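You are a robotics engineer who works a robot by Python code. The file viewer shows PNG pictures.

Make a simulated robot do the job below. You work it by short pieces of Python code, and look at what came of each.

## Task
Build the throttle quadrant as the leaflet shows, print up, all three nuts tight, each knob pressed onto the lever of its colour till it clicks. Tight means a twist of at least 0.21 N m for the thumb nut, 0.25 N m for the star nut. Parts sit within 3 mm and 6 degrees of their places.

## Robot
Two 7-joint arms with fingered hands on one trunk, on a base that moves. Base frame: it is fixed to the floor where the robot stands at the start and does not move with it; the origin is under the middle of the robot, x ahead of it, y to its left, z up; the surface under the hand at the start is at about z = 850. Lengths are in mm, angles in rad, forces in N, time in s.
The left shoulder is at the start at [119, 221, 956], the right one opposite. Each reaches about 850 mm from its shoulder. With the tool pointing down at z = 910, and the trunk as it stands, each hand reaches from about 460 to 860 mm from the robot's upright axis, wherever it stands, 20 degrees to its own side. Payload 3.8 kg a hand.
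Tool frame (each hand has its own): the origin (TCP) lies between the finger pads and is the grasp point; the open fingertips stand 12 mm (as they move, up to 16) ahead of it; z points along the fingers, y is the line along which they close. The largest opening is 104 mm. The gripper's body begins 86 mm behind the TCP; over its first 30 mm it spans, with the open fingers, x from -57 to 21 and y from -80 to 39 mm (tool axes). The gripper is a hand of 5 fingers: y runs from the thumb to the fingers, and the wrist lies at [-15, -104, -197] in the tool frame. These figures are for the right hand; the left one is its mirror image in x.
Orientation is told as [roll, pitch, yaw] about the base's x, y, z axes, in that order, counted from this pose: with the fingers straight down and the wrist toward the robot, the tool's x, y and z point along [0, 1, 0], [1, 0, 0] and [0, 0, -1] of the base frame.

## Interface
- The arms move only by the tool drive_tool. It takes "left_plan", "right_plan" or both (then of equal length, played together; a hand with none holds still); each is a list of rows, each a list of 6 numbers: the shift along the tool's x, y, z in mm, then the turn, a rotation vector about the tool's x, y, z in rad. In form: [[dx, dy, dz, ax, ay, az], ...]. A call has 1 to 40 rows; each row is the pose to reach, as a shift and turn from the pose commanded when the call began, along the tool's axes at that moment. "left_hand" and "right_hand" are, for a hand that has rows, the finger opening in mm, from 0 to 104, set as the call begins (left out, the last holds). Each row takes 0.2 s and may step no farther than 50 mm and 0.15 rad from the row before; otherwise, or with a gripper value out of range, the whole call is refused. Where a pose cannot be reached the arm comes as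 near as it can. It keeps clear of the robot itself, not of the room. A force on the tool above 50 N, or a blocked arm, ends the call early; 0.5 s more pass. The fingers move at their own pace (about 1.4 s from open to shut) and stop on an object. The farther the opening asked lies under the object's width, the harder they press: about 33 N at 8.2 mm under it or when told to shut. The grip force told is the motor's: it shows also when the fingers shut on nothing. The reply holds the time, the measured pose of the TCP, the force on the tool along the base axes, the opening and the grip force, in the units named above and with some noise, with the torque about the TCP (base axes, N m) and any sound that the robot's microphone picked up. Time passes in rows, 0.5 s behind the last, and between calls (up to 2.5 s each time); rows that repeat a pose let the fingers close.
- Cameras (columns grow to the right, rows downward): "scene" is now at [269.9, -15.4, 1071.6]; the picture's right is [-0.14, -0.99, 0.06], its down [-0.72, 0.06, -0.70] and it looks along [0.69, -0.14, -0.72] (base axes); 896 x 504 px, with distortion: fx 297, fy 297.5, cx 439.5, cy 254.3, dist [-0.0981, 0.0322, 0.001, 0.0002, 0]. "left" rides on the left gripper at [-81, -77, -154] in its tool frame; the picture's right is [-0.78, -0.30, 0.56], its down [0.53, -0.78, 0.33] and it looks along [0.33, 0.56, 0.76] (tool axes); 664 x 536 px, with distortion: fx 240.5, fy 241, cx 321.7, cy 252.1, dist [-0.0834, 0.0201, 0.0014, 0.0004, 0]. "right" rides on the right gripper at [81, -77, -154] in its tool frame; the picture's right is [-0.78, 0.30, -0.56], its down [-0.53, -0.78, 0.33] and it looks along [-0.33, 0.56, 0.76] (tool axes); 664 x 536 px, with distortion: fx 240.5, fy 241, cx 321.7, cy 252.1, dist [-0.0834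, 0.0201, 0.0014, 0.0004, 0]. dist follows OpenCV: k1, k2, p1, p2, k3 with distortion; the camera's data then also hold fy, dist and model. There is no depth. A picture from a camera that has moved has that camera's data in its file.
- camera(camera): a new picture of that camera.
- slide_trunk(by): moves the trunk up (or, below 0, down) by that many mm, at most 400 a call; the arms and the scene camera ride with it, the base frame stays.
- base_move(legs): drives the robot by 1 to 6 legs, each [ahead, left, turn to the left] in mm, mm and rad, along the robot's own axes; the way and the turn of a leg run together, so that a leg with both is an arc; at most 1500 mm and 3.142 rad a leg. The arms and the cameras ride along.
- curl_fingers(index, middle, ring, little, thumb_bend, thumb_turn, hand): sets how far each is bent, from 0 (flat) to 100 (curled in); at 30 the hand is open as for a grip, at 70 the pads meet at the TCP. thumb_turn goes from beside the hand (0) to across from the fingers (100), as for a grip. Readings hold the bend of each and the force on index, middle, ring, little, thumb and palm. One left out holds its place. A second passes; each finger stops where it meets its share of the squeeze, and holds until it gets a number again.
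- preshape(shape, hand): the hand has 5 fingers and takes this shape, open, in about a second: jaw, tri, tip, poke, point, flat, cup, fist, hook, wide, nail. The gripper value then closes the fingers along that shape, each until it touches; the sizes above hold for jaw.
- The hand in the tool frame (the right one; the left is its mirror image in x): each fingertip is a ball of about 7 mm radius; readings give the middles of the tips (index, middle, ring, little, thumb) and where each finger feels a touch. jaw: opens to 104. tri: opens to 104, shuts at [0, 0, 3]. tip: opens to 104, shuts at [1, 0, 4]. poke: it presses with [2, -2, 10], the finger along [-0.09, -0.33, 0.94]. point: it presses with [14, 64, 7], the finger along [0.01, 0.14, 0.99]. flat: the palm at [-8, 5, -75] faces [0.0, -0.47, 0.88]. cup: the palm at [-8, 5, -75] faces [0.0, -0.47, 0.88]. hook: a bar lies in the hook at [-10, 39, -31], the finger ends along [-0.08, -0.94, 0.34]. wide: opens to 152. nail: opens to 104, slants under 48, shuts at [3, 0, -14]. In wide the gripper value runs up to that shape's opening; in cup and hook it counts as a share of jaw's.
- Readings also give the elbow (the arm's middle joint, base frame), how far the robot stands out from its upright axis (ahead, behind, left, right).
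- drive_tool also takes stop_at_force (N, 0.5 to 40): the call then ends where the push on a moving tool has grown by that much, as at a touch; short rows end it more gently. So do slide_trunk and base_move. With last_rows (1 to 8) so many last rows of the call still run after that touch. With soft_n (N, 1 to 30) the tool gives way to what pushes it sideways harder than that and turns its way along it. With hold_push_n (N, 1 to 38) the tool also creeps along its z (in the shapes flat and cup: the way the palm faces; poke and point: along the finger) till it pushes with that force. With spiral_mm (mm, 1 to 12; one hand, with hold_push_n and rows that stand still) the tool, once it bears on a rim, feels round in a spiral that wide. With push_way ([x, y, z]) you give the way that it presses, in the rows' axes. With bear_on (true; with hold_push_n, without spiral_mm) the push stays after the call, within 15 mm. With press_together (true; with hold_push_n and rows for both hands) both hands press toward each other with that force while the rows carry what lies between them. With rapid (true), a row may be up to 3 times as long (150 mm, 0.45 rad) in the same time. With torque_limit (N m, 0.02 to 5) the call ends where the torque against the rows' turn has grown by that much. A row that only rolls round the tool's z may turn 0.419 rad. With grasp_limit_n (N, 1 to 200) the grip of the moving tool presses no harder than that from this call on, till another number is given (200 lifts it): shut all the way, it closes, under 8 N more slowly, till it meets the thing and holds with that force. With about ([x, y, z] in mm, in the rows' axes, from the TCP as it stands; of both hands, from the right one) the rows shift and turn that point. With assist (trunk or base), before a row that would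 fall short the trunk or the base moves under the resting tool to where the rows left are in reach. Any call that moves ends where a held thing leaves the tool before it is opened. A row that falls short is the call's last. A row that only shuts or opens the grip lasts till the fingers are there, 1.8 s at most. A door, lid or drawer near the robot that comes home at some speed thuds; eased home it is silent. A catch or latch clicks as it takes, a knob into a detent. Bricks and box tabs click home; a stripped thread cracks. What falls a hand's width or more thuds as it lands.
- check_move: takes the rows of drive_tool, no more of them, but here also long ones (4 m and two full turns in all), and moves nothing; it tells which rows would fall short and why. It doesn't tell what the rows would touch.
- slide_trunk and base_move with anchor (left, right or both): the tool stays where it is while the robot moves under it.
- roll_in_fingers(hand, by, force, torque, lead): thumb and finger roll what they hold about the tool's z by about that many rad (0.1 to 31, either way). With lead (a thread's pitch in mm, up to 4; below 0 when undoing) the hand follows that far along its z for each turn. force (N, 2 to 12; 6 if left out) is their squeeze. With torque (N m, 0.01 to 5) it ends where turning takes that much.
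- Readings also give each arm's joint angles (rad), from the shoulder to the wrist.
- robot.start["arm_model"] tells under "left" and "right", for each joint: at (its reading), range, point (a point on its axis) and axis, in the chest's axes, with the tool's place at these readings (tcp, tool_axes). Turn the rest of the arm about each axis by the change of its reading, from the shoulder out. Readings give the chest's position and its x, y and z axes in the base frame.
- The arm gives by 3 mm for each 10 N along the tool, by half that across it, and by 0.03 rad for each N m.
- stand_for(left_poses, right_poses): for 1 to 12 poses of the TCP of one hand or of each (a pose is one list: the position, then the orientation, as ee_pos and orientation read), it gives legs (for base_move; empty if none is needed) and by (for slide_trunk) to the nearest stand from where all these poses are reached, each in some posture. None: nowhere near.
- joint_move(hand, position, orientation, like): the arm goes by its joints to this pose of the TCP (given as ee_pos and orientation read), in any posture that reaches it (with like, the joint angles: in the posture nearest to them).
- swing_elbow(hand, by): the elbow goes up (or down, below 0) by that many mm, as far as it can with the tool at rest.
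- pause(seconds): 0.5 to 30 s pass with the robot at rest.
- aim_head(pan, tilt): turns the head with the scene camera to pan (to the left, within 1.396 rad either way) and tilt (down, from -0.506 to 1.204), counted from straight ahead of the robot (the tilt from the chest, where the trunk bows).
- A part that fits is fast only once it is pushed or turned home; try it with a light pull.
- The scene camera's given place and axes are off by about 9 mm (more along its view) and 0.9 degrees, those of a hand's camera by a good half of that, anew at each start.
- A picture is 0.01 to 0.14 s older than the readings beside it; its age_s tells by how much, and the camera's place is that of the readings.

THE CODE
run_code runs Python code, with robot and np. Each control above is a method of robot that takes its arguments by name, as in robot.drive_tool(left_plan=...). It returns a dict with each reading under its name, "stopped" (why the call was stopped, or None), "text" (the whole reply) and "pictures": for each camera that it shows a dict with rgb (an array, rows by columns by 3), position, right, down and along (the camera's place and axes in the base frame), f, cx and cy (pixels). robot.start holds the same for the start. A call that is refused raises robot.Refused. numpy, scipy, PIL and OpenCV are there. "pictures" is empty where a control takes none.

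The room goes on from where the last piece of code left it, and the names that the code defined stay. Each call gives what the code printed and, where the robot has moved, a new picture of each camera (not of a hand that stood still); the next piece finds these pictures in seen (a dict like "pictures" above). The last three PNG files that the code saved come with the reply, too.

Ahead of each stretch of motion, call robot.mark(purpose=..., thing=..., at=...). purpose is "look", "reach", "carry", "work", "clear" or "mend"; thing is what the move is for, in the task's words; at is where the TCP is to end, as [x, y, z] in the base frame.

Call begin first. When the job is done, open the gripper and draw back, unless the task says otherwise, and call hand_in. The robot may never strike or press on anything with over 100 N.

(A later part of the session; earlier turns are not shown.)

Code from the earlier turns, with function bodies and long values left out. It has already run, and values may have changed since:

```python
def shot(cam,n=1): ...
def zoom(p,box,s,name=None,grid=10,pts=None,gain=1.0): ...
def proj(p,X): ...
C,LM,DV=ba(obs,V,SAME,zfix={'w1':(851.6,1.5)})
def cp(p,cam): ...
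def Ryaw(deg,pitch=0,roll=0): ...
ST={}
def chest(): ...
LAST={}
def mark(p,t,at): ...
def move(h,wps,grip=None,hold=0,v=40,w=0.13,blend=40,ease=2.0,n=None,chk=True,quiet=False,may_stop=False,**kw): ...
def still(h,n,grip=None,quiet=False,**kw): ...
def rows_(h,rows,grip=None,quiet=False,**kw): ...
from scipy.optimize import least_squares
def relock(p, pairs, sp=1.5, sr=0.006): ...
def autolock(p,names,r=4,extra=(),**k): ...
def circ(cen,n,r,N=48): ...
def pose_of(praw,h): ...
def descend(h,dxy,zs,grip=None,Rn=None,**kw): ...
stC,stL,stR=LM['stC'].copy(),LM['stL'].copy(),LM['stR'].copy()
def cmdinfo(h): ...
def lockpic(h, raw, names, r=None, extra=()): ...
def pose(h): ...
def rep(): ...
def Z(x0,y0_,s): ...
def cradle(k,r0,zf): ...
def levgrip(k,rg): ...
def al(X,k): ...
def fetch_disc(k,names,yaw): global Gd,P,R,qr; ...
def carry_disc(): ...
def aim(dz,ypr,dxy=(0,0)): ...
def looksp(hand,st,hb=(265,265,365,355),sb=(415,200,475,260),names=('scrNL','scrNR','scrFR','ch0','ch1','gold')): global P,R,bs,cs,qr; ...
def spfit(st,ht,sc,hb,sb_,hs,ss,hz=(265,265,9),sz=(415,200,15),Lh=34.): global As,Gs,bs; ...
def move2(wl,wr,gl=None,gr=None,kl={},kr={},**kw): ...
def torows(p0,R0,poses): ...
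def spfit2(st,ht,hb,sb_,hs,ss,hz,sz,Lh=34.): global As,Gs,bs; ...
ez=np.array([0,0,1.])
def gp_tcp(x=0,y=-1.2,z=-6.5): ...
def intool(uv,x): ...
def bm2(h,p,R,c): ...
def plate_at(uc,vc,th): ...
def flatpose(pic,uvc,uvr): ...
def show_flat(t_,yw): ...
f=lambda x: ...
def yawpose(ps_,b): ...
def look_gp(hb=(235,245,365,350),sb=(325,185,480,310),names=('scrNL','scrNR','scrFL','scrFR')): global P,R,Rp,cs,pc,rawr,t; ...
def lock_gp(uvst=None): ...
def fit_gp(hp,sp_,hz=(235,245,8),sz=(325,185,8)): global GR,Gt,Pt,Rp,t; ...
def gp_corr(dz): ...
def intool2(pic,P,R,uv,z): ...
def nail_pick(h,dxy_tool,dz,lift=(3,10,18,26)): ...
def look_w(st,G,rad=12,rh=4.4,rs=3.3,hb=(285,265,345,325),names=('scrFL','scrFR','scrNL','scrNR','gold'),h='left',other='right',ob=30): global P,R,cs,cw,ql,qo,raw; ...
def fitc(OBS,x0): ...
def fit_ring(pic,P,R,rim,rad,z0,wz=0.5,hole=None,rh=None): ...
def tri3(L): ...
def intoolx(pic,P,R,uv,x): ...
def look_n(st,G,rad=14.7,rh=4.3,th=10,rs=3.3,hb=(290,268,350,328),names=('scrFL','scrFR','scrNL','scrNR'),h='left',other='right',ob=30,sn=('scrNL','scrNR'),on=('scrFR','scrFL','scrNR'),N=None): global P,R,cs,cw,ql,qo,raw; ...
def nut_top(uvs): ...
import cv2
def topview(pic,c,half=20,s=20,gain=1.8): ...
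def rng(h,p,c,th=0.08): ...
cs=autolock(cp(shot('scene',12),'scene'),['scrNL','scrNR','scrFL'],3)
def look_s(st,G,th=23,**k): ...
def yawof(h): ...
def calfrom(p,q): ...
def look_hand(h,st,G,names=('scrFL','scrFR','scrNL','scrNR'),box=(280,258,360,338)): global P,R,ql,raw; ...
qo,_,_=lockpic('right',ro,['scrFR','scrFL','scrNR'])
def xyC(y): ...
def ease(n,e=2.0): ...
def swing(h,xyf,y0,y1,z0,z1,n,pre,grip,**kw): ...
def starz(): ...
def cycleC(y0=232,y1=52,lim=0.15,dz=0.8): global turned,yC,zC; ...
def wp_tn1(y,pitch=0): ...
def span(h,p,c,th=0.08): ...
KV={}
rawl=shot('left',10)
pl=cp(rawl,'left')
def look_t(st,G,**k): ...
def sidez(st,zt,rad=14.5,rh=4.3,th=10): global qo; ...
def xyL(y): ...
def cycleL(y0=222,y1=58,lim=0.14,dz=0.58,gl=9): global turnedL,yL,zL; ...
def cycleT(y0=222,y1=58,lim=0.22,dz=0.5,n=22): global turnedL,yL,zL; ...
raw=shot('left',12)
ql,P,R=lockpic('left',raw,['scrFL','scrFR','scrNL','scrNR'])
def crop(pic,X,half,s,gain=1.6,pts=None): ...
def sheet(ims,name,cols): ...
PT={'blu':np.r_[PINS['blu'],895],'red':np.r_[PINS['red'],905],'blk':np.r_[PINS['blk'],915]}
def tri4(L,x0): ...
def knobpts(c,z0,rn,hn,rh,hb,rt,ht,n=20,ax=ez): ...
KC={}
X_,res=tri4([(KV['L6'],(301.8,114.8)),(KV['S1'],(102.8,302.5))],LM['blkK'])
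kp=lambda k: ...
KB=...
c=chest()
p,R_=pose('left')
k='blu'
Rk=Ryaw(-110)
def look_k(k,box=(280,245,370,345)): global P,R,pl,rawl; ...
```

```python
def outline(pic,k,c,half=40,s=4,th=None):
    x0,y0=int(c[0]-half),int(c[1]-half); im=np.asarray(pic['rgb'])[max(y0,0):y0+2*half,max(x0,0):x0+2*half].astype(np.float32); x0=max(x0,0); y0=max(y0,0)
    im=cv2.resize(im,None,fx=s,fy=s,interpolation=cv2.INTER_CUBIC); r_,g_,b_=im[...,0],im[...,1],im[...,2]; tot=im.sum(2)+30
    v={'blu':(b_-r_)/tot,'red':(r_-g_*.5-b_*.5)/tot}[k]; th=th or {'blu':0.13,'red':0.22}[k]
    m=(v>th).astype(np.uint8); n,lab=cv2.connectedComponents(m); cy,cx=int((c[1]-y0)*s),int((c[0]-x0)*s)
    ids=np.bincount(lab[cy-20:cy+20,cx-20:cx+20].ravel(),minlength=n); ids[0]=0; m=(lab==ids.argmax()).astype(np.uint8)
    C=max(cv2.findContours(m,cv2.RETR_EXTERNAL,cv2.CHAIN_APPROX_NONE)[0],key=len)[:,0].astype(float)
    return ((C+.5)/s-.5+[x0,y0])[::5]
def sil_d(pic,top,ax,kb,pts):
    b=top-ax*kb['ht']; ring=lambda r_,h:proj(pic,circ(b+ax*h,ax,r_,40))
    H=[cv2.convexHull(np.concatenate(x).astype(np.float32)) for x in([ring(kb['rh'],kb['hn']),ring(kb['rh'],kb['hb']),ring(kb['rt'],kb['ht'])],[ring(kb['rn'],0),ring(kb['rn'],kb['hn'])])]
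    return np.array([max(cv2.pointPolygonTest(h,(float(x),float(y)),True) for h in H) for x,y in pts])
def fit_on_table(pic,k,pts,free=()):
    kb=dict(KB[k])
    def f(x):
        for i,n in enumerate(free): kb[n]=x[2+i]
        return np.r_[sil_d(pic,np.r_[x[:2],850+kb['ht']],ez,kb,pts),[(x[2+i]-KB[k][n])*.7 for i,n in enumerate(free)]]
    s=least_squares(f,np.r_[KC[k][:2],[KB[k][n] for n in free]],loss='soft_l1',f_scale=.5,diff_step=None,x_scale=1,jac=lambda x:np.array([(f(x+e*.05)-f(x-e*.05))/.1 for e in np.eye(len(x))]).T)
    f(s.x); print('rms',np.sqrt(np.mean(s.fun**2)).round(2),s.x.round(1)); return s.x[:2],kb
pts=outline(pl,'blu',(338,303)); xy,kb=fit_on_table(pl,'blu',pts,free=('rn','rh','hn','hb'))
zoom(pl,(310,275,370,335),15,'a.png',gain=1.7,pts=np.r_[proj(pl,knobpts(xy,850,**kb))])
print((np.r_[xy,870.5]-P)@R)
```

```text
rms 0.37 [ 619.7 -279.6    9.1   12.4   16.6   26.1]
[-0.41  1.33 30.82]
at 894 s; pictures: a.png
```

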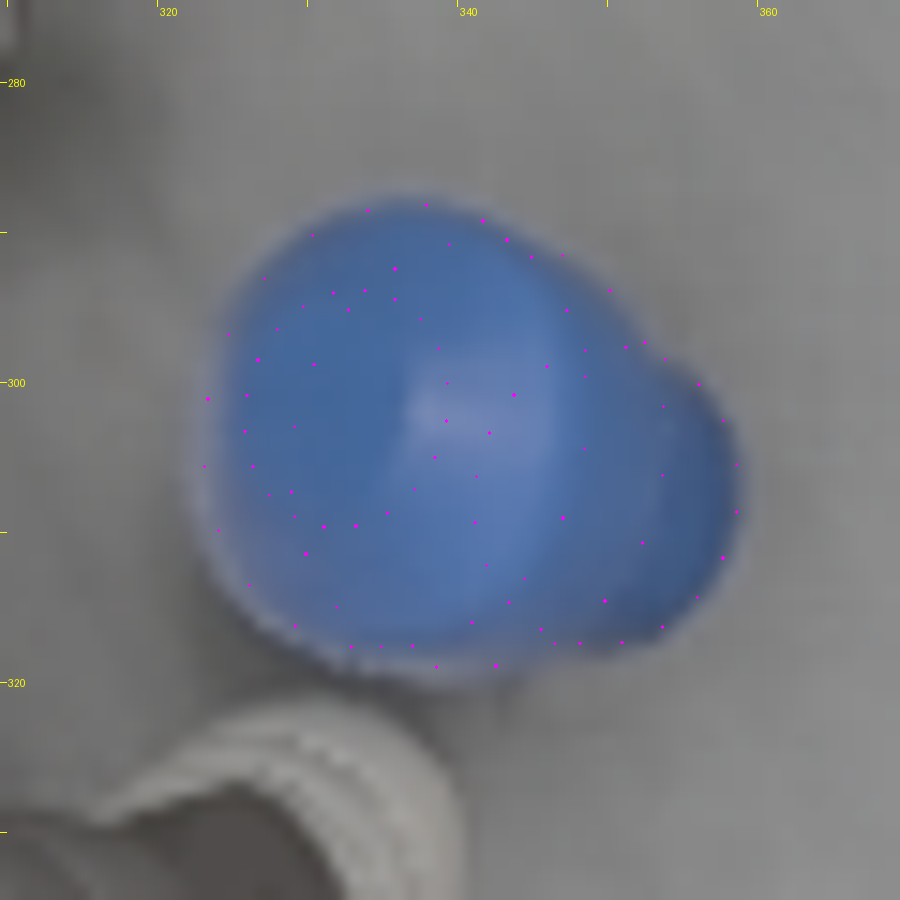

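```python
KB['blu']=dict(kb); KB['blu']['rh']=12.7
c_=(np.r_[xy,871.4]-P)@R; p,R_=pose('left'); d=R_@np.array([c_[0]-0.8,c_[1]-2.0,0]); dz=c_[2]-3.3
r=move('left',[(p+d-[0,0,dz-14],R_),(p+d-[0,0,dz],R_)],v=7,blend=6,stop_at_force=3)
assert not r['stopped']
r=still('left',4,grip=0,grasp_limit_n=10); print(cmdinfo('left')[2][[0,1,4]].round(1))
assert ST['left_gripper_width']>12 and ST['left_grip_force']>4
mark('carry','blue knob',PT['blu']+[0,0,12])
p,R_=pose('left')
r=rows_('left',torows(p,R_,[(p+[0,0,z]+np.array([-.5,.85,0])*max(0,z-14)*.7,R_) for z in (3,10,20,30,42)]))
rawl=shot('left',10); pl=cp(rawl,'left'); P,R=pose_of(rawl,'left'); T=cmdinfo('left')[2]; print(T[[0,1,4]].round(1))
def knob_in_hand(k,G,ax=np.array([0,0,-1.])):
    b=G-ax*KB[k]['ht']; return np.concatenate([circ(P+R@(b+ax*h),R@ax,r_,20) for r_,h in((KB[k]['rn'],0),(KB[k]['rh'],KB[k]['hn']),(KB[k]['rh'],KB[k]['hb']),(KB[k]['rt'],KB[k]['ht']))])
Gk=np.array([0.8,2.0,3.3-(31-21.4)])
zoom(pl,(285,265,355,335),13,'a.png',gain=1.7,pts=proj(pl,knob_in_hand('blu',Gk)))
```

```text
t895.4 left [ 619.5 -278.   876. ] [  -0.2   -0.1 -110.1] F [-0.2, 0.1, -0.3] T [-0.01, 0.02, 0.02] w 40.6 g 0.1 ff [0.0, 0.1, 0.0, 0.1, 0.1, 0.0] q [ 1.68  0.48 -1.92  0.81  2.39 -0.91 -1.05]
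  >> left joints allow a turn about the tool's z of: [0.175, -0.698]
t897.6 left [ 619.  -278.1  875.7] [  -0.2   -0.2 -110.2] F [0.2, -0.1, 1.0] T [0.02, -0.04, 0.02] w 15.9 g 9.5 ff [4.4, 4.0, 0.1, 0.0, 9.2, 0.0] q [ 1.68  0.48 -1.92  0.81  2.38 -0.9  -1.05]
  >> left_mean force: [-0.06, -0.28, 0.42]
  >> left_touch: [[-6.3, 7.6, 5.0], [5.9, 10.3, 4.1], -, -, [0.1, -14.4, 3.0]]
  >> right_mean force: [-0.07, 0.14, -0.03]
  >> left joints allow a turn about the tool's z of: [0.175, -0.698]
[[-10.   12.1   4.6]
 [  8.9  13.6   3.6]
 [ -0.1 -20.4   2.9]]
t899.2 left [ 608.9 -261.   917.4] [  -0.3   -0.1 -110.1] F [-0.1, 0.6, -0.2] T [0.01, 0.02, 0.01] w 16.5 g 9.7 ff [5.1, 4.1, 0.1, 0.0, 9.6, 0.0] q [ 1.78  0.6  -1.93  1.03  2.32 -0.9  -0.93]
  >> left_touch: [[-6.2, 7.5, 4.5], [6.9, 8.4, 3.8], -, -, [-0.2, -13.9, 3.2]]
  >> left joints allow a turn about the tool's z of: [0.349, -0.698]
[[ -9.2  12.    3.7]
 [  9.1  14.2   3.7]
 [  0.1 -19.8   2.7]]
at 899 s; pictures: scene, left, a.png
```

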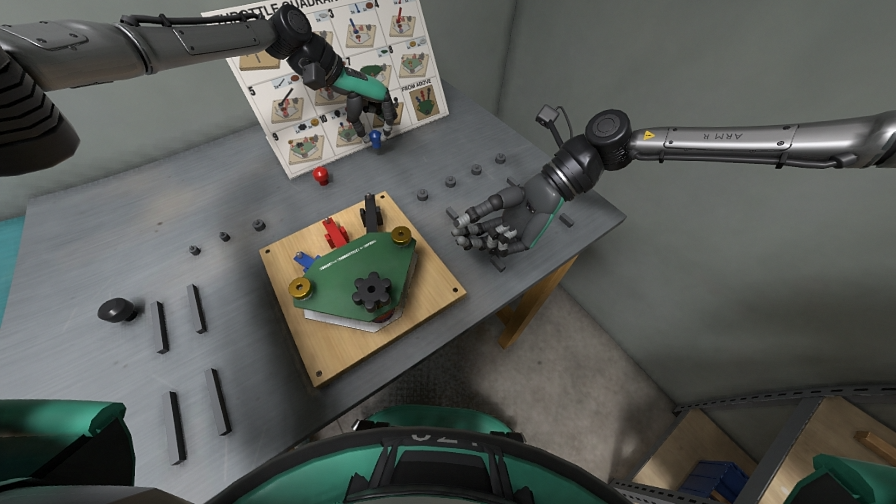

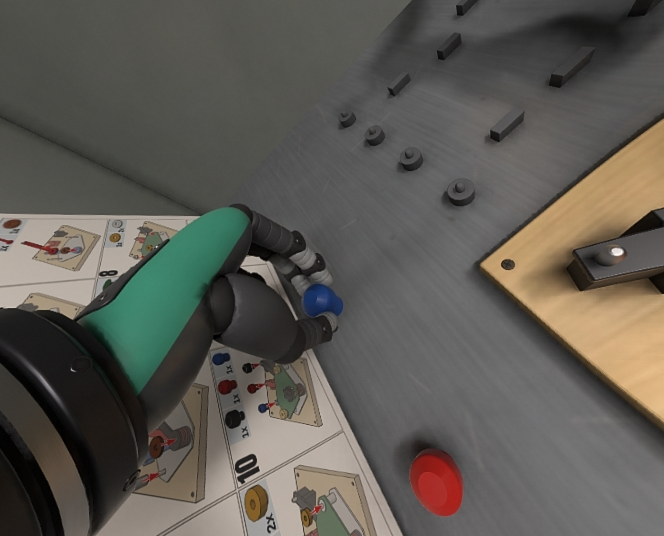

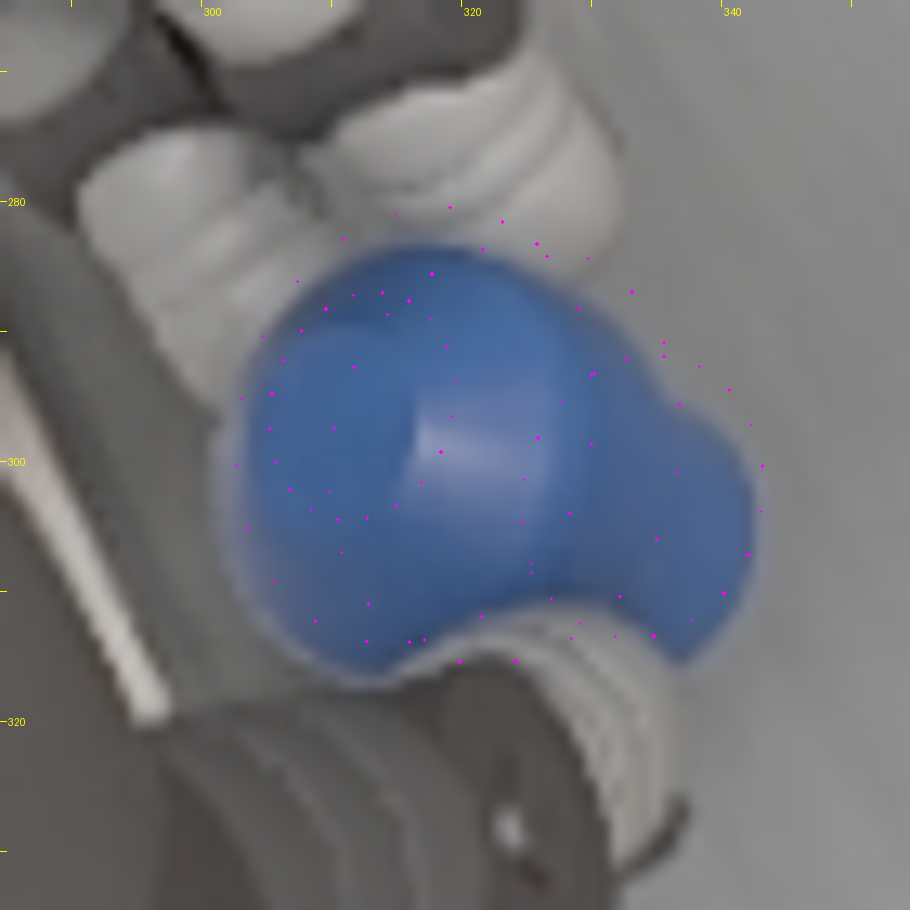

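```python
KV['L9']=pl
def fit_in_hand(pic,k,pts,G0,sz=1.0,tilt=True):
    def f(x):
        ax=np.array([x[3],x[4],-1.]); ax/=np.linalg.norm(ax)
        d=sil_d(pic,P+R@x[:3],R@ax,KB[k],pts)
        return np.r_[d,(x[2]-G0[2])/sz,x[3]/0.03,x[4]/0.03]
    st=np.array([.05,.05,.05,.002,.002])
    s=least_squares(f,np.r_[G0,0,0],loss='cauchy',f_scale=.6,jac=lambda x:np.array([(f(x+e*st)-f(x-e*st))/(2*st[i]) for i,e in enumerate(np.eye(5))]).T)
    ax=np.array([s.x[3],s.x[4],-1.]); ax/=np.linalg.norm(ax)
    print('top',s.x[:3].round(2),'tilt deg',np.degrees(s.x[3:]).round(1),'bottom',(s.x[:3]-ax*KB[k]['ht']).round(2),'med',np.median(np.abs(s.fun)).round(2)); return s.x[:3],ax
pts=outline(pl,'blu',(320,300)); keep=~((pts[:,0]>314)&(pts[:,0]<337)&(pts[:,1]>308))
Gk,axk=fit_in_hand(pl,'blu',pts[keep],Gk); Bk=Gk-axk*KB['blu']['ht']
Rp=Ryaw(-145); tgt=PT['blu']+[0,0,5.5]-Rp@Bk-[3.5,2.5,-0.3]
r=move('left',[([570,-190,962],Ryaw(-120)),(tgt+[6,-12,38],Rp),(tgt+[0,0,16],Rp),(tgt,Rp)],v=38,blend=30,hold=2)
def look_p(k,names=('scrFL','scrFR','scrNL','scrNR')):
    global ql,P,R,cs,qo,raw
    raw=shot('left',8); ql,P,R=lockpic('left',raw,list(names)); b=P+R@Bk
    print('bottom - pin top',(b-PT[k]).round(2),'true-cmd',(P-pose('left')[0]).round(2))
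    Q=np.r_[knob_in_hand(k,Gk,axk),circ(PT[k],ez,2.3,8),circ(PT[k]-[0,0,12.4],ez,4.2,10)]
    zoom(ql,(282,260,372,340),11,'a.png',gain=1.7 if k!='blk' else 2.3,pts=proj(ql,Q))
    cs=autolock(cp(shot('scene',8),'scene'),['scrNL','scrNR'],3); c_=proj(cs,PT[k])[0].round().astype(int)
    zoom(cs,(c_[0]-24,c_[1]-30,c_[0]+24,c_[1]+14),17,'b.png',gain=1.6,pts=proj(cs,Q))
    ro=shot('right',8); qo,_,_=lockpic('right',ro,['scrFR','scrFL','scrNR']); c_=proj(qo,PT[k]+[0,0,12])[0].round().astype(int); ob=24 if k!='blk' else 36
    zoom(qo,(c_[0]-ob,c_[1]-ob,c_[0]+ob,c_[1]+ob),16 if k!='blk' else 12,'c.png',gain=1.6,pts=proj(qo,Q))
look_p('blu')
```

```text
top [ 3.82  2.45 -2.88] tilt deg [-0.1  2.7] bottom [ 3.88  0.97 28.08] med 0.23
t901.8 left [473.5   1.2 929.1] [  -0.2    0.2 -145.2] F [0.7, 0.3, -1.1] T [-0.02, -0.01, 0.03] w 16.5 g 10.4 ff [4.9, 4.2, 0.0, 0.1, 9.3, 0.0] q [ 1.98  1.45 -2.    2.08  2.14 -1.17 -1.24]
  >> left_mean force: [-0.45, 0.22, -0.74]
  >> left_touch: [[-5.9, 8.4, 3.5], [6.5, 8.9, 4.6], -, -, [-0.1, -15.1, 2.8]]
  >> right_mean force: [0.34, 0.21, 0.17]
  >> left joints allow a turn about the tool's z of: [2.443, -1.047]
relock [4.4 1.4 0. ] [ 0.01 -0.03  0.01] res 0.41
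bottom - pin top [-0.12  1.19  5.66] true-cmd [3.61 3.67 0.24]
relock [-0.  -0.2  0. ] [-0.07  0.01 -0.02] res 0.01
relock [ 2.2 -1.   1.5] [ 0.   -0.02 -0.02] res 0.33
at 902 s; pictures: scene, left, a.png, b.png, c.png
```

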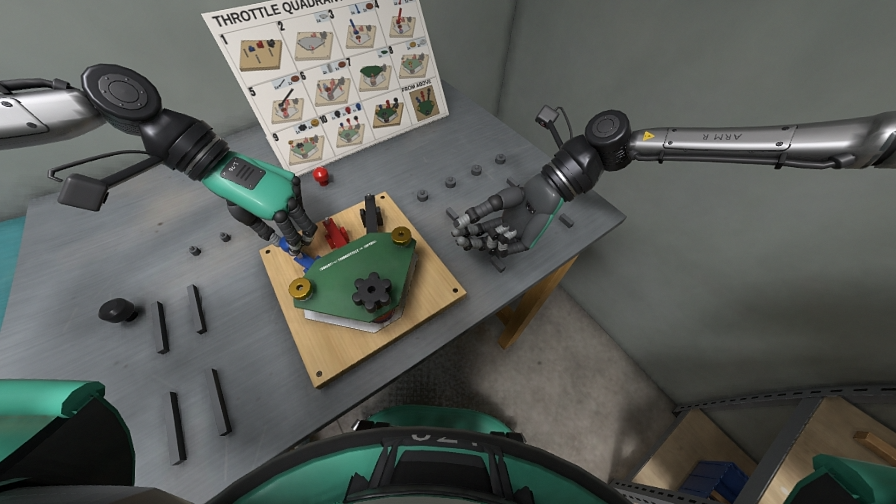

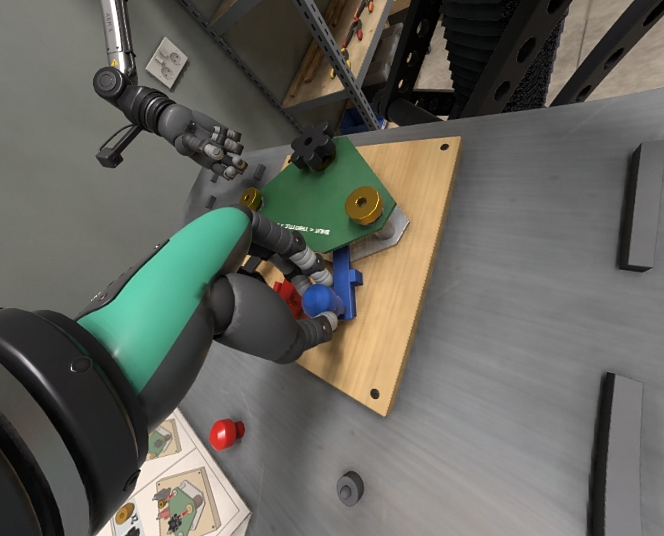

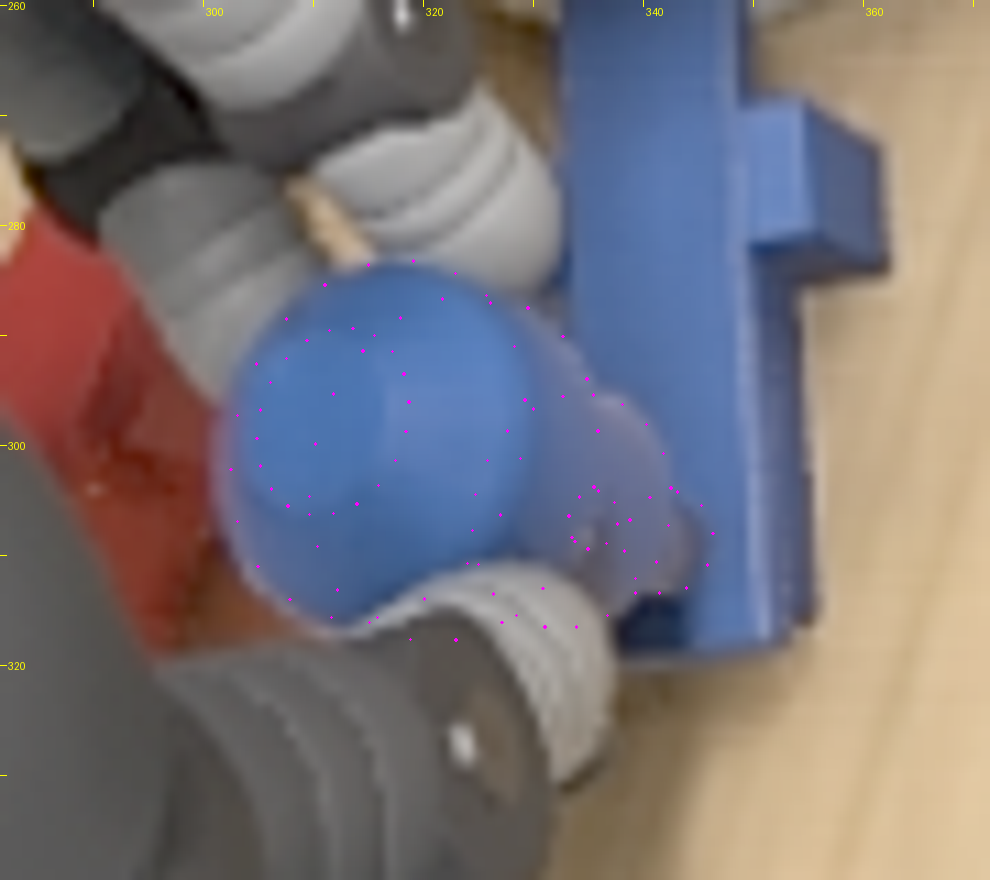

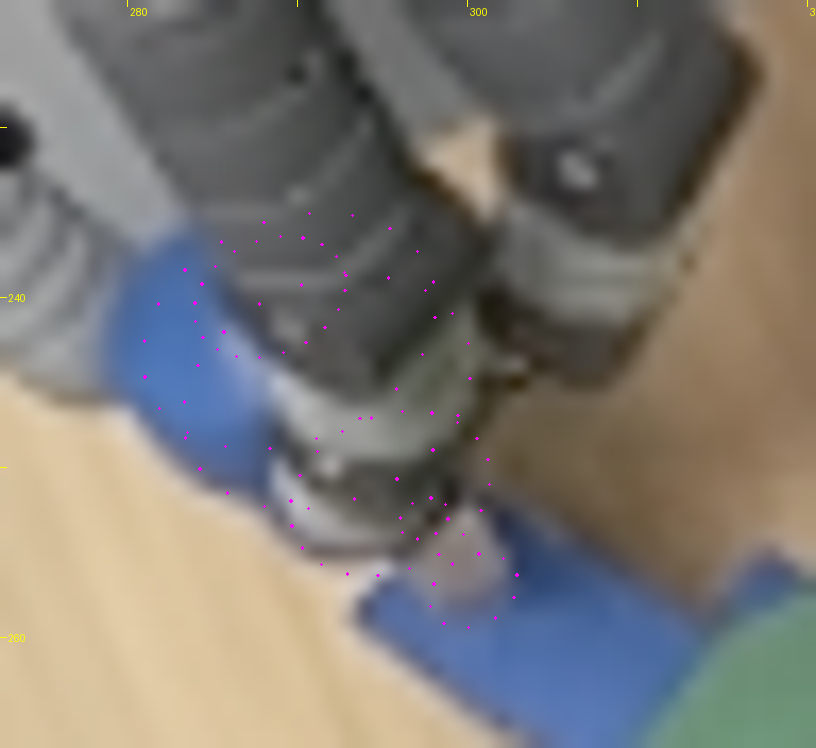

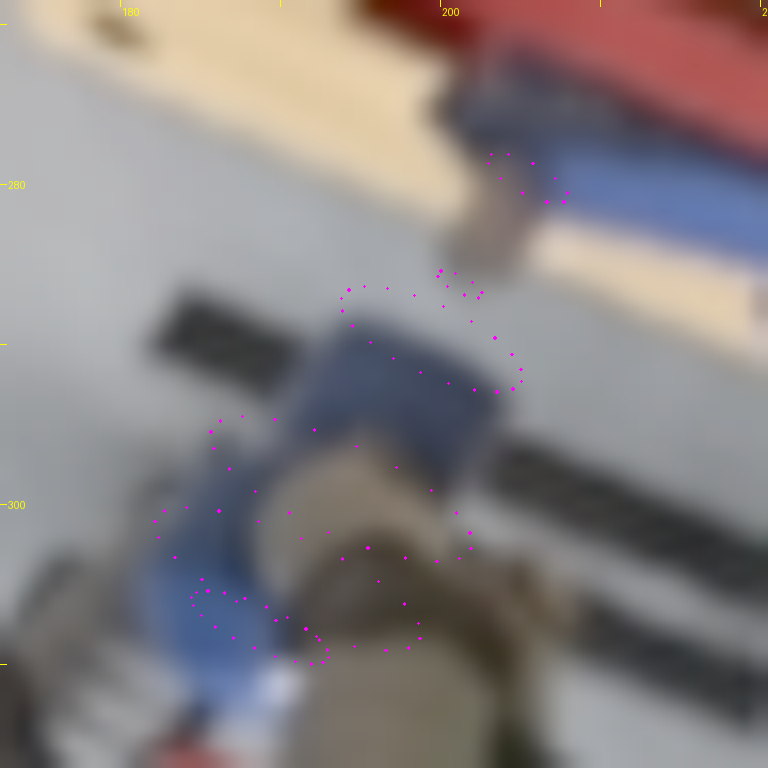

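```python
Pn,Rn_=P.copy(),R.copy(); P,R=pose_of(rawl,'left')
Gk,axk=fit_in_hand(pl,'blu',pts[keep],np.array([2,1,-6.5]),sz=0.05); Bk=Gk-axk*KB['blu']['ht']
look_p('blu')
```

```text
top [ 1.04 -0.11 -6.5 ] tilt deg [-2.8  0.4] bottom [ 2.54 -0.31 24.47] med 0.27
relock [4.4 1.4 0. ] [ 0.01 -0.03  0.01] res 0.41
bottom - pin top [0.15 3.01 9.29] true-cmd [3.61 3.67 0.24]
relock [-0.  -0.2  0. ] [-0.07  0.01 -0.02] res 0.01
relock [ 2.2 -1.   1.5] [ 0.   -0.02 -0.02] res 0.33
at 902 s; pictures: a.png, b.png, c.png
```

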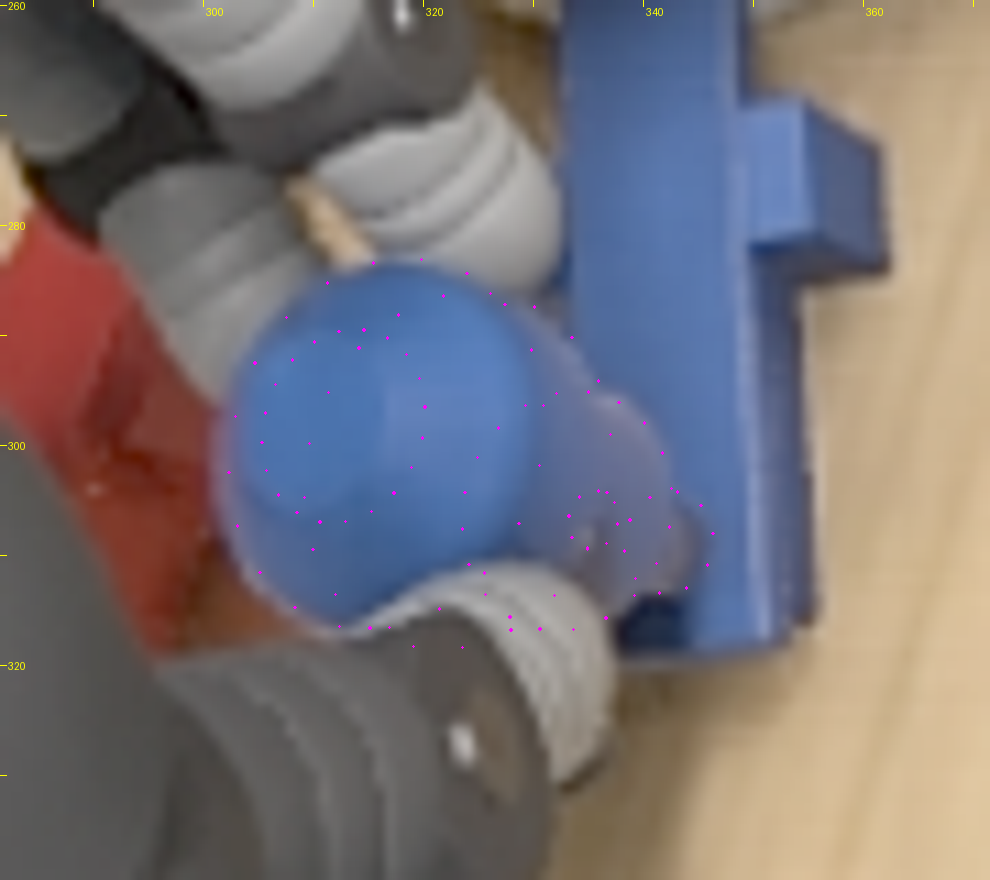

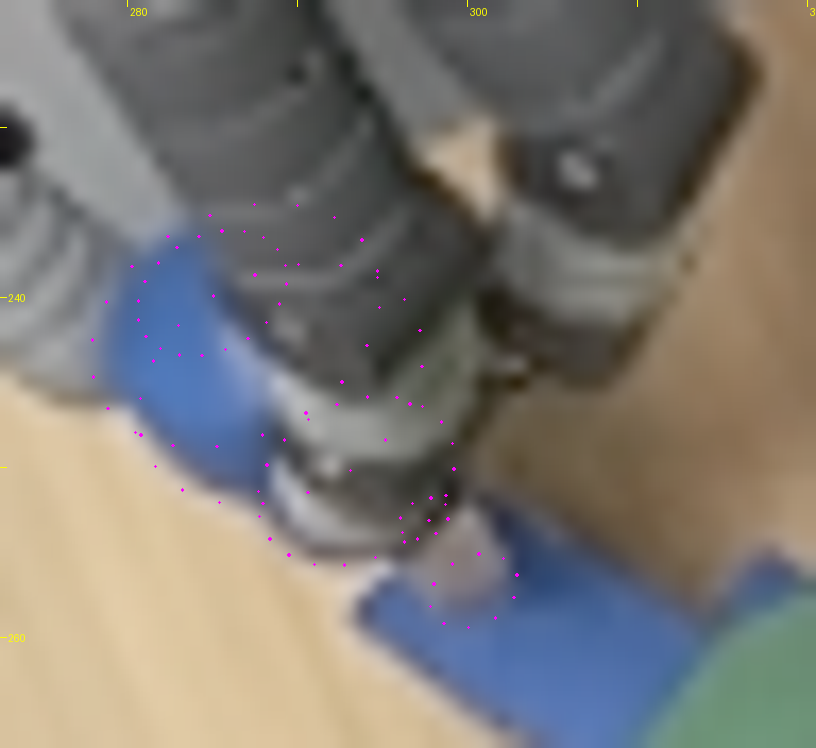

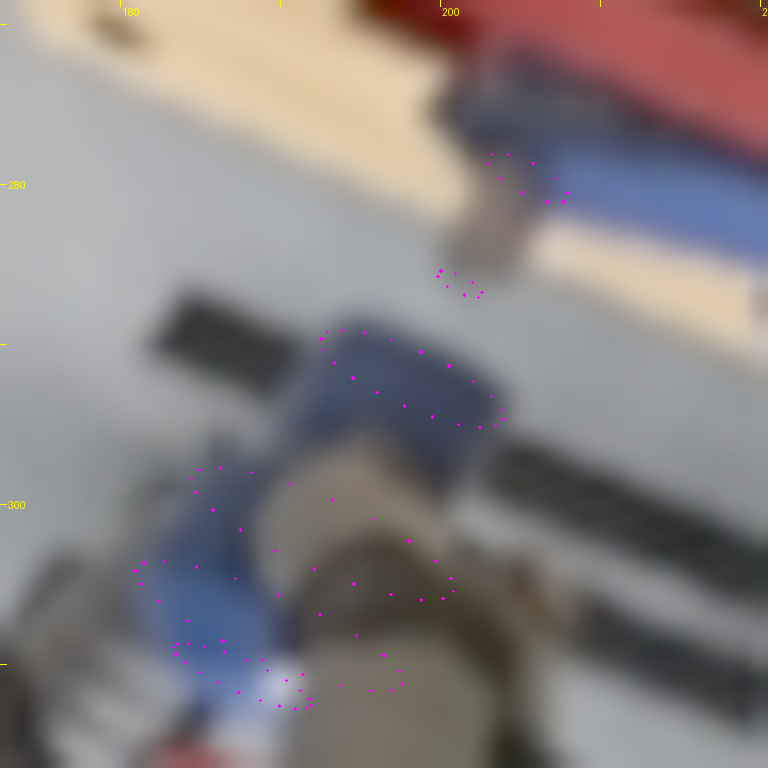

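```python
mark('work','blue knob',pose('left')[0]-[0,0,21])
z0=pose('left')[0][2]
r=descend('left',(0.2,-2.6),[1.5,4,7]+list(7+np.arange(1,11)*1.55),stop_at_force=4)
print('went down',z0-pose('left')[0][2]); look_p('blu')
```

```text
t904.6 left [474.7  -1.  913.4] [  -0.2    0.2 -145.2] F [-1.5, 2.6, 1.2] T [-0.03, 0.02, 0.0] w 11.1 g 9.6 ff [1.0, 6.2, 0.1, 0.0, 8.3, 0.1] q [ 1.94  1.44 -2.    2.06  2.13 -1.13 -1.26]
  >> left_touch: [[-4.8, 4.3, 5.9], [7.7, 11.3, 6.1], -, -, [-1.7, -11.3, 2.5]]
  >> left joints allow a turn about the tool's z of: [2.443, -1.222]
  >> stopped in row 11 (left hand): the force on the tool changed by as much as was asked; the commanded pose now lies on the row's line, as far along as the tool got
went down 16.00005190135903
relock [ 4.6  2.2 -0.3] [ 0.01 -0.03  0.01] res 0.38
bottom - pin top [ 0.16  1.32 -6.56] true-cmd [3.43 4.61 0.39]
relock [-0.2 -0.1  0.4] [-0.07  0.04  0.01] res 0.09
relock [ 2.3 -1.4  1.3] [ 0.01 -0.02 -0.02] res 0.22
at 905 s; pictures: scene, left, a.png, b.png, c.png
```

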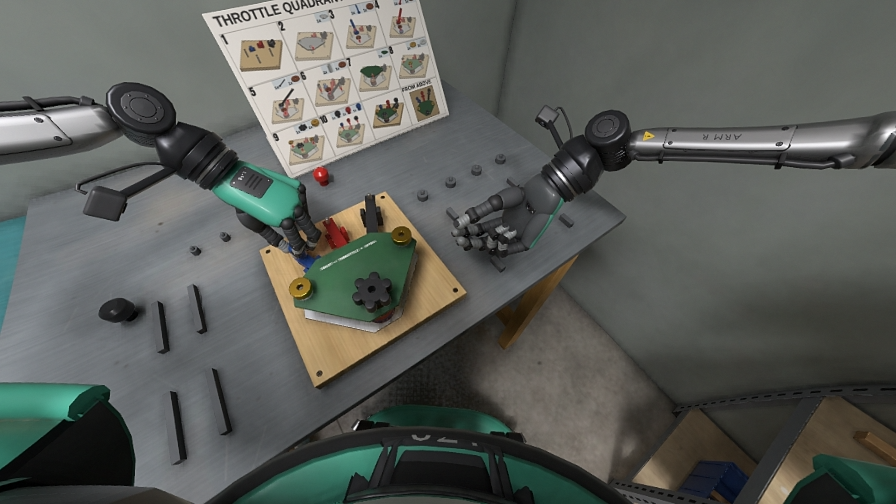

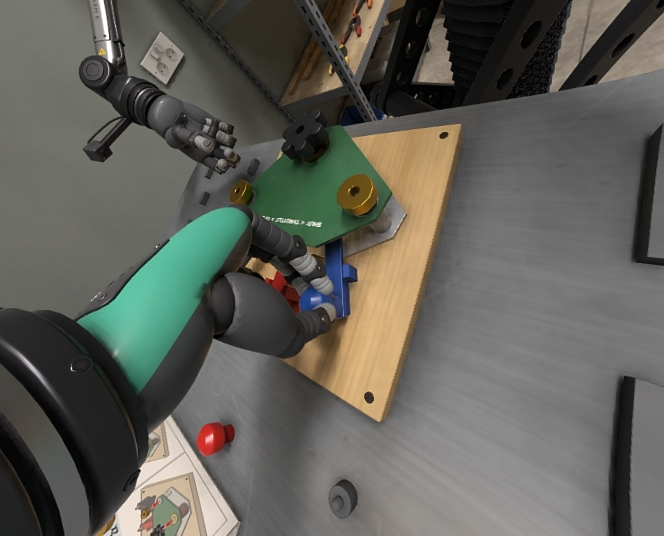

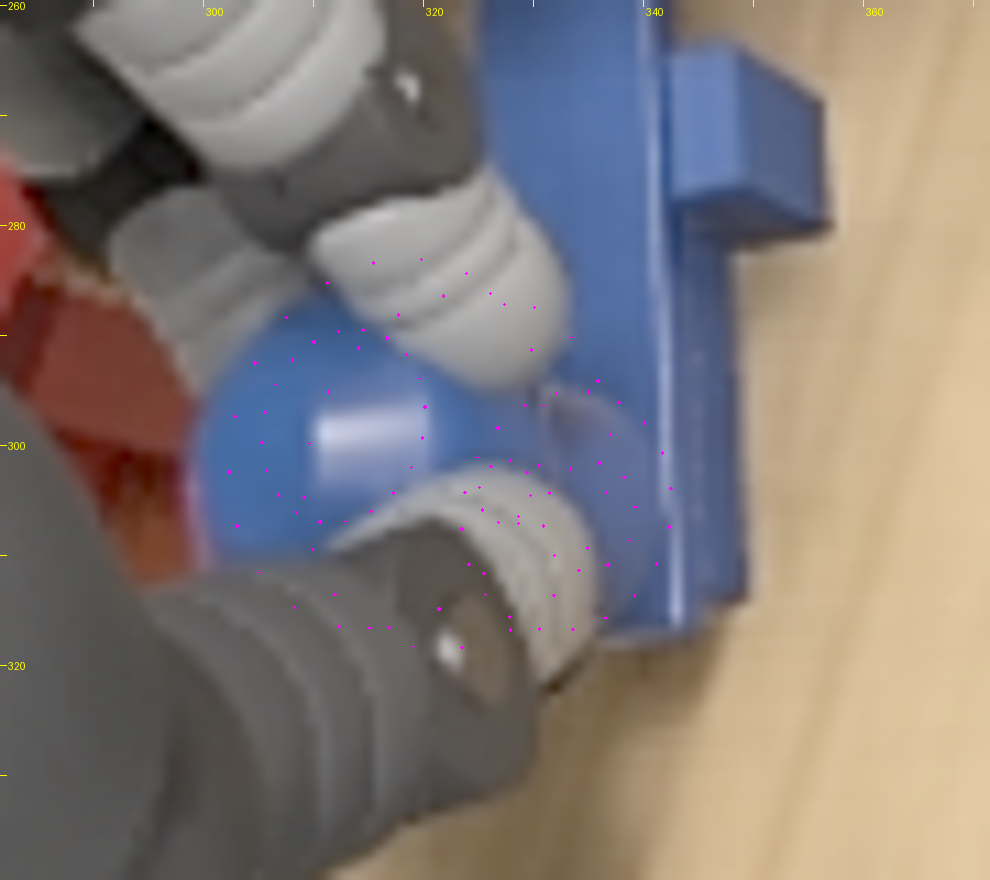

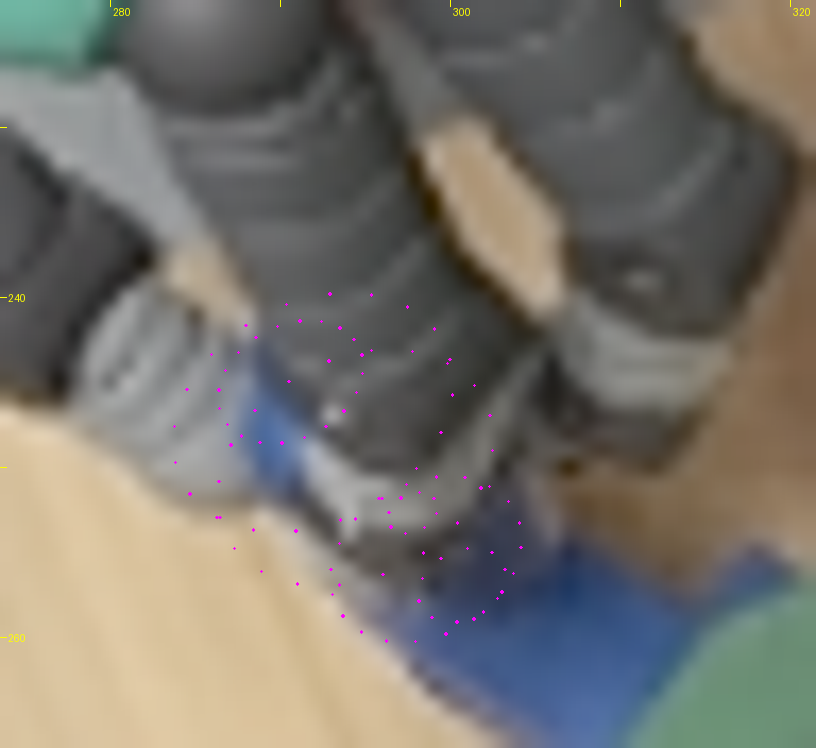

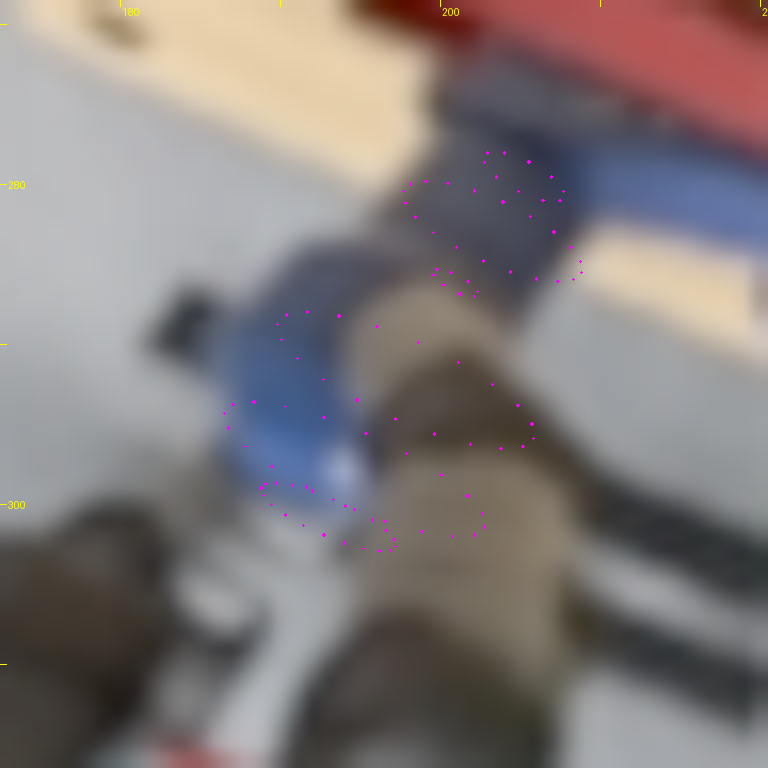

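```python
print(LAST['r']['text'])
def seated(k,dz=0,names=('scrFL','scrFR','scrNL','scrNR'),hand=True):
    global ql,P,R,cs,qo
    Q=knobpts(PT[k],PT[k][2]-12.4+dz,**KB[k]); m=PT[k]+[0,0,3]; ims=[]
    if hand:
        raw=shot('left',12); ql,P,R=lockpic('left',raw,list(names)); c_=proj(ql,m)[0].round().astype(int)
        zoom(ql,(c_[0]-40,c_[1]-36,c_[0]+40,c_[1]+36),12,'a.png',gain=1.6 if k!='blk' else 2.3,pts=proj(ql,Q))
    cs=autolock(cp(shot('scene',12),'scene'),['scrNL','scrNR'],3); crop(cs,m,22,19,pts=Q).save('b.png')
    ro=shot('right',16); qo,_,_=lockpic('right',ro,['scrFR','scrFL','scrNR']); crop(qo,m,20 if k!='blk' else 34,20 if k!='blk' else 12,gain=1.8,pts=Q).save('c.png')
seated('blu')
```

```text
t: 904.6
left_ee_pos: [474.7, -1.0, 913.4]
left_orientation: [-0.003, 0.004, -2.534]
left_ft_force: [-1.5, 2.6, 1.2]
left_wrist_torque: [-0.03, 0.02, 0.0]
left_gripper_width: 11.1
left_grip_force: 9.6
left_shape: tri
left_bend: [71.0, 66.0, 100.0, 100.0, 64.0, 100.0]
left_finger forces: [1.0, 6.2, 0.1, 0.0, 8.3, 0.1]
left_fingertips: [[-7.6, 4.8, 1.2], [9.6, 11.3, 4.0], [24.7, -4.0, -65.5], [36.0, -6.8, -69.9], [-1.5, -12.8, 2.0]]
left_touch: [[-4.8, 4.3, 5.9], [7.7, 11.3, 6.1], -, -, [-1.7, -11.3, 2.5]]
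left_joint angles: [1.943, 1.435, -2.005, 2.061, 2.133, -1.133, -1.264]
left_elbow: [501.4, 363.4, 1170.2]
right_ee_pos: [306.1, -192.4, 943.3]
right_orientation: [0.015, 1.503, -1.965]
right_ft_force: [0.6, -0.2, 0.7]
right_wrist_torque: [0.02, 0.01, -0.02]
right_gripper_width: 14.2
right_grip_force: 0.0
right_shape: tri
right_bend: [65.0, 65.0, 95.0, 96.0, 64.0, 100.0]
right_finger forces: [0.0, 0.1, 0.0, 0.0, 0.1, 0.0]
right_fingertips: [[9.1, 14.1, 4.1], [-7.7, 14.2, 3.9], [-25.3, -7.3, -55.6], [-35.4, -7.7, -61.2], [1.3, -14.7, 2.7]]
right_joint angles: [1.908, 0.817, -2.142, 1.824, -0.536, 0.901, -1.597]
right_elbow: [-82.5, -367.1, 1198.2]
left joints allow a turn about the tool's z of: [2.443, -1.222]
trunk travel left (down, up): [-244.0, 213.0]
robot x, y, heading: [54.6, 106.1, -0.837]
stands out: [511.0, 368.0, 575.0, 495.0]
chest position: [55.2, 103.7, 1171.0]
chest axes: [[0.6643, -0.7379, -0.1195], [0.7432, 0.6691, -0.0001], [0.0801, -0.0887, 0.9928]]
head pan, tilt: [0.068, 0.864]
stopped in row 11 (left hand): the force on the tool changed by as much as was asked; the commanded pose now lies on the row's line, as far along as the tool got
relock [ 4.6  2.2 -0.3] [ 0.01 -0.03  0.01] res 0.38
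relock [-0.2 -0.1  0.4] [-0.07  0.04  0.01] res 0.09
relock [ 2.3 -1.4  1.3] [ 0.01 -0.02 -0.02] res 0.22
at 905 s; pictures: a.png, b.png, c.png
```

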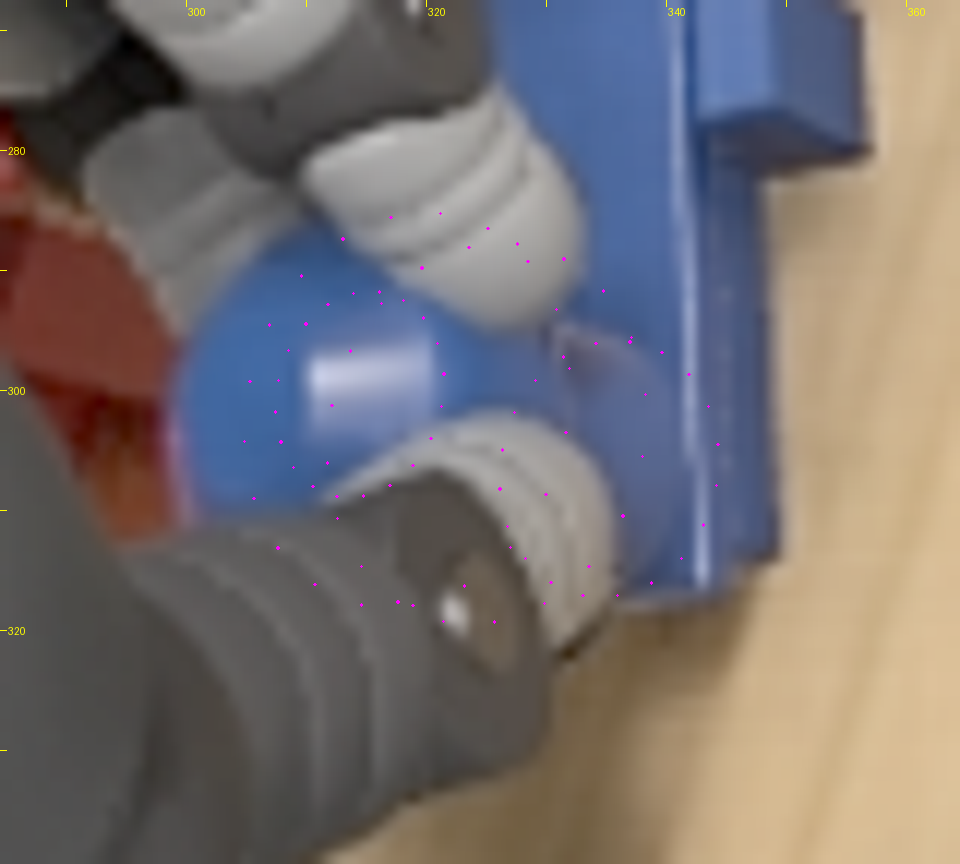

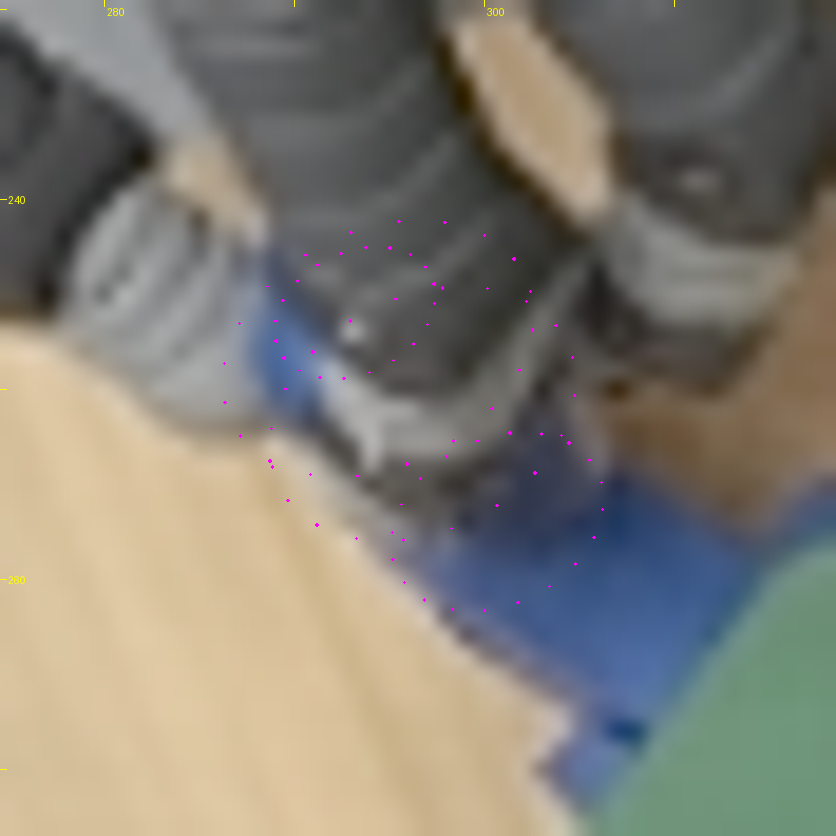

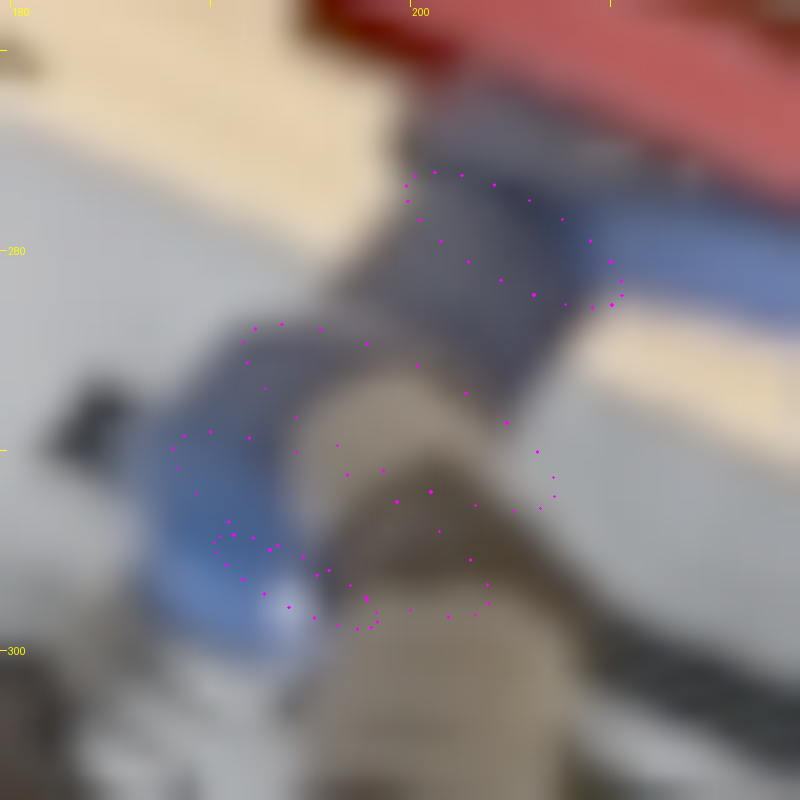

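```python
p,R_=pose('left'); off=np.array([3.5,4.0,0.3])
tc=np.r_[PT['blu'][:2],933]-R_@np.array([1,3.4,0])-off; print(p,tc)
mark('work','blue knob',tc-[0,0,9])
r=rows_('left',torows(p,R_,[(p,R_),(p+[0,0,2],R_),(p+(tc-p)*.55,R_),(tc,R_),(tc,R_)]),grip=30)
seated('blu',dz=3)
```

```text
[474.7   -2.84 912.92] [478.4  -2.6 932.7]
t906.6 left [477.8  -2.2 934. ] [  -0.1    0.1 -145.1] F [1.6, 0.6, -0.2] T [0.01, 0.02, -0.01] w 30.5 g 0.0 ff [0.0, 0.0, 0.1, 0.0, 0.0, 0.0] q [ 1.96  1.44 -1.97  2.06  2.15 -1.18 -1.24]
  >> left joints allow a turn about the tool's z of: [2.443, -1.222]
relock [3.9 2.5 0.5] [ 0.02 -0.02  0.01] res 0.44
relock [-0.1 -0.1  0.1] [-0.07  0.02  0.  ] res 0.03
relock [ 2.2 -1.3  1.3] [ 0.01 -0.02 -0.02] res 0.2
at 907 s; pictures: scene, left, a.png, b.png, c.png
```

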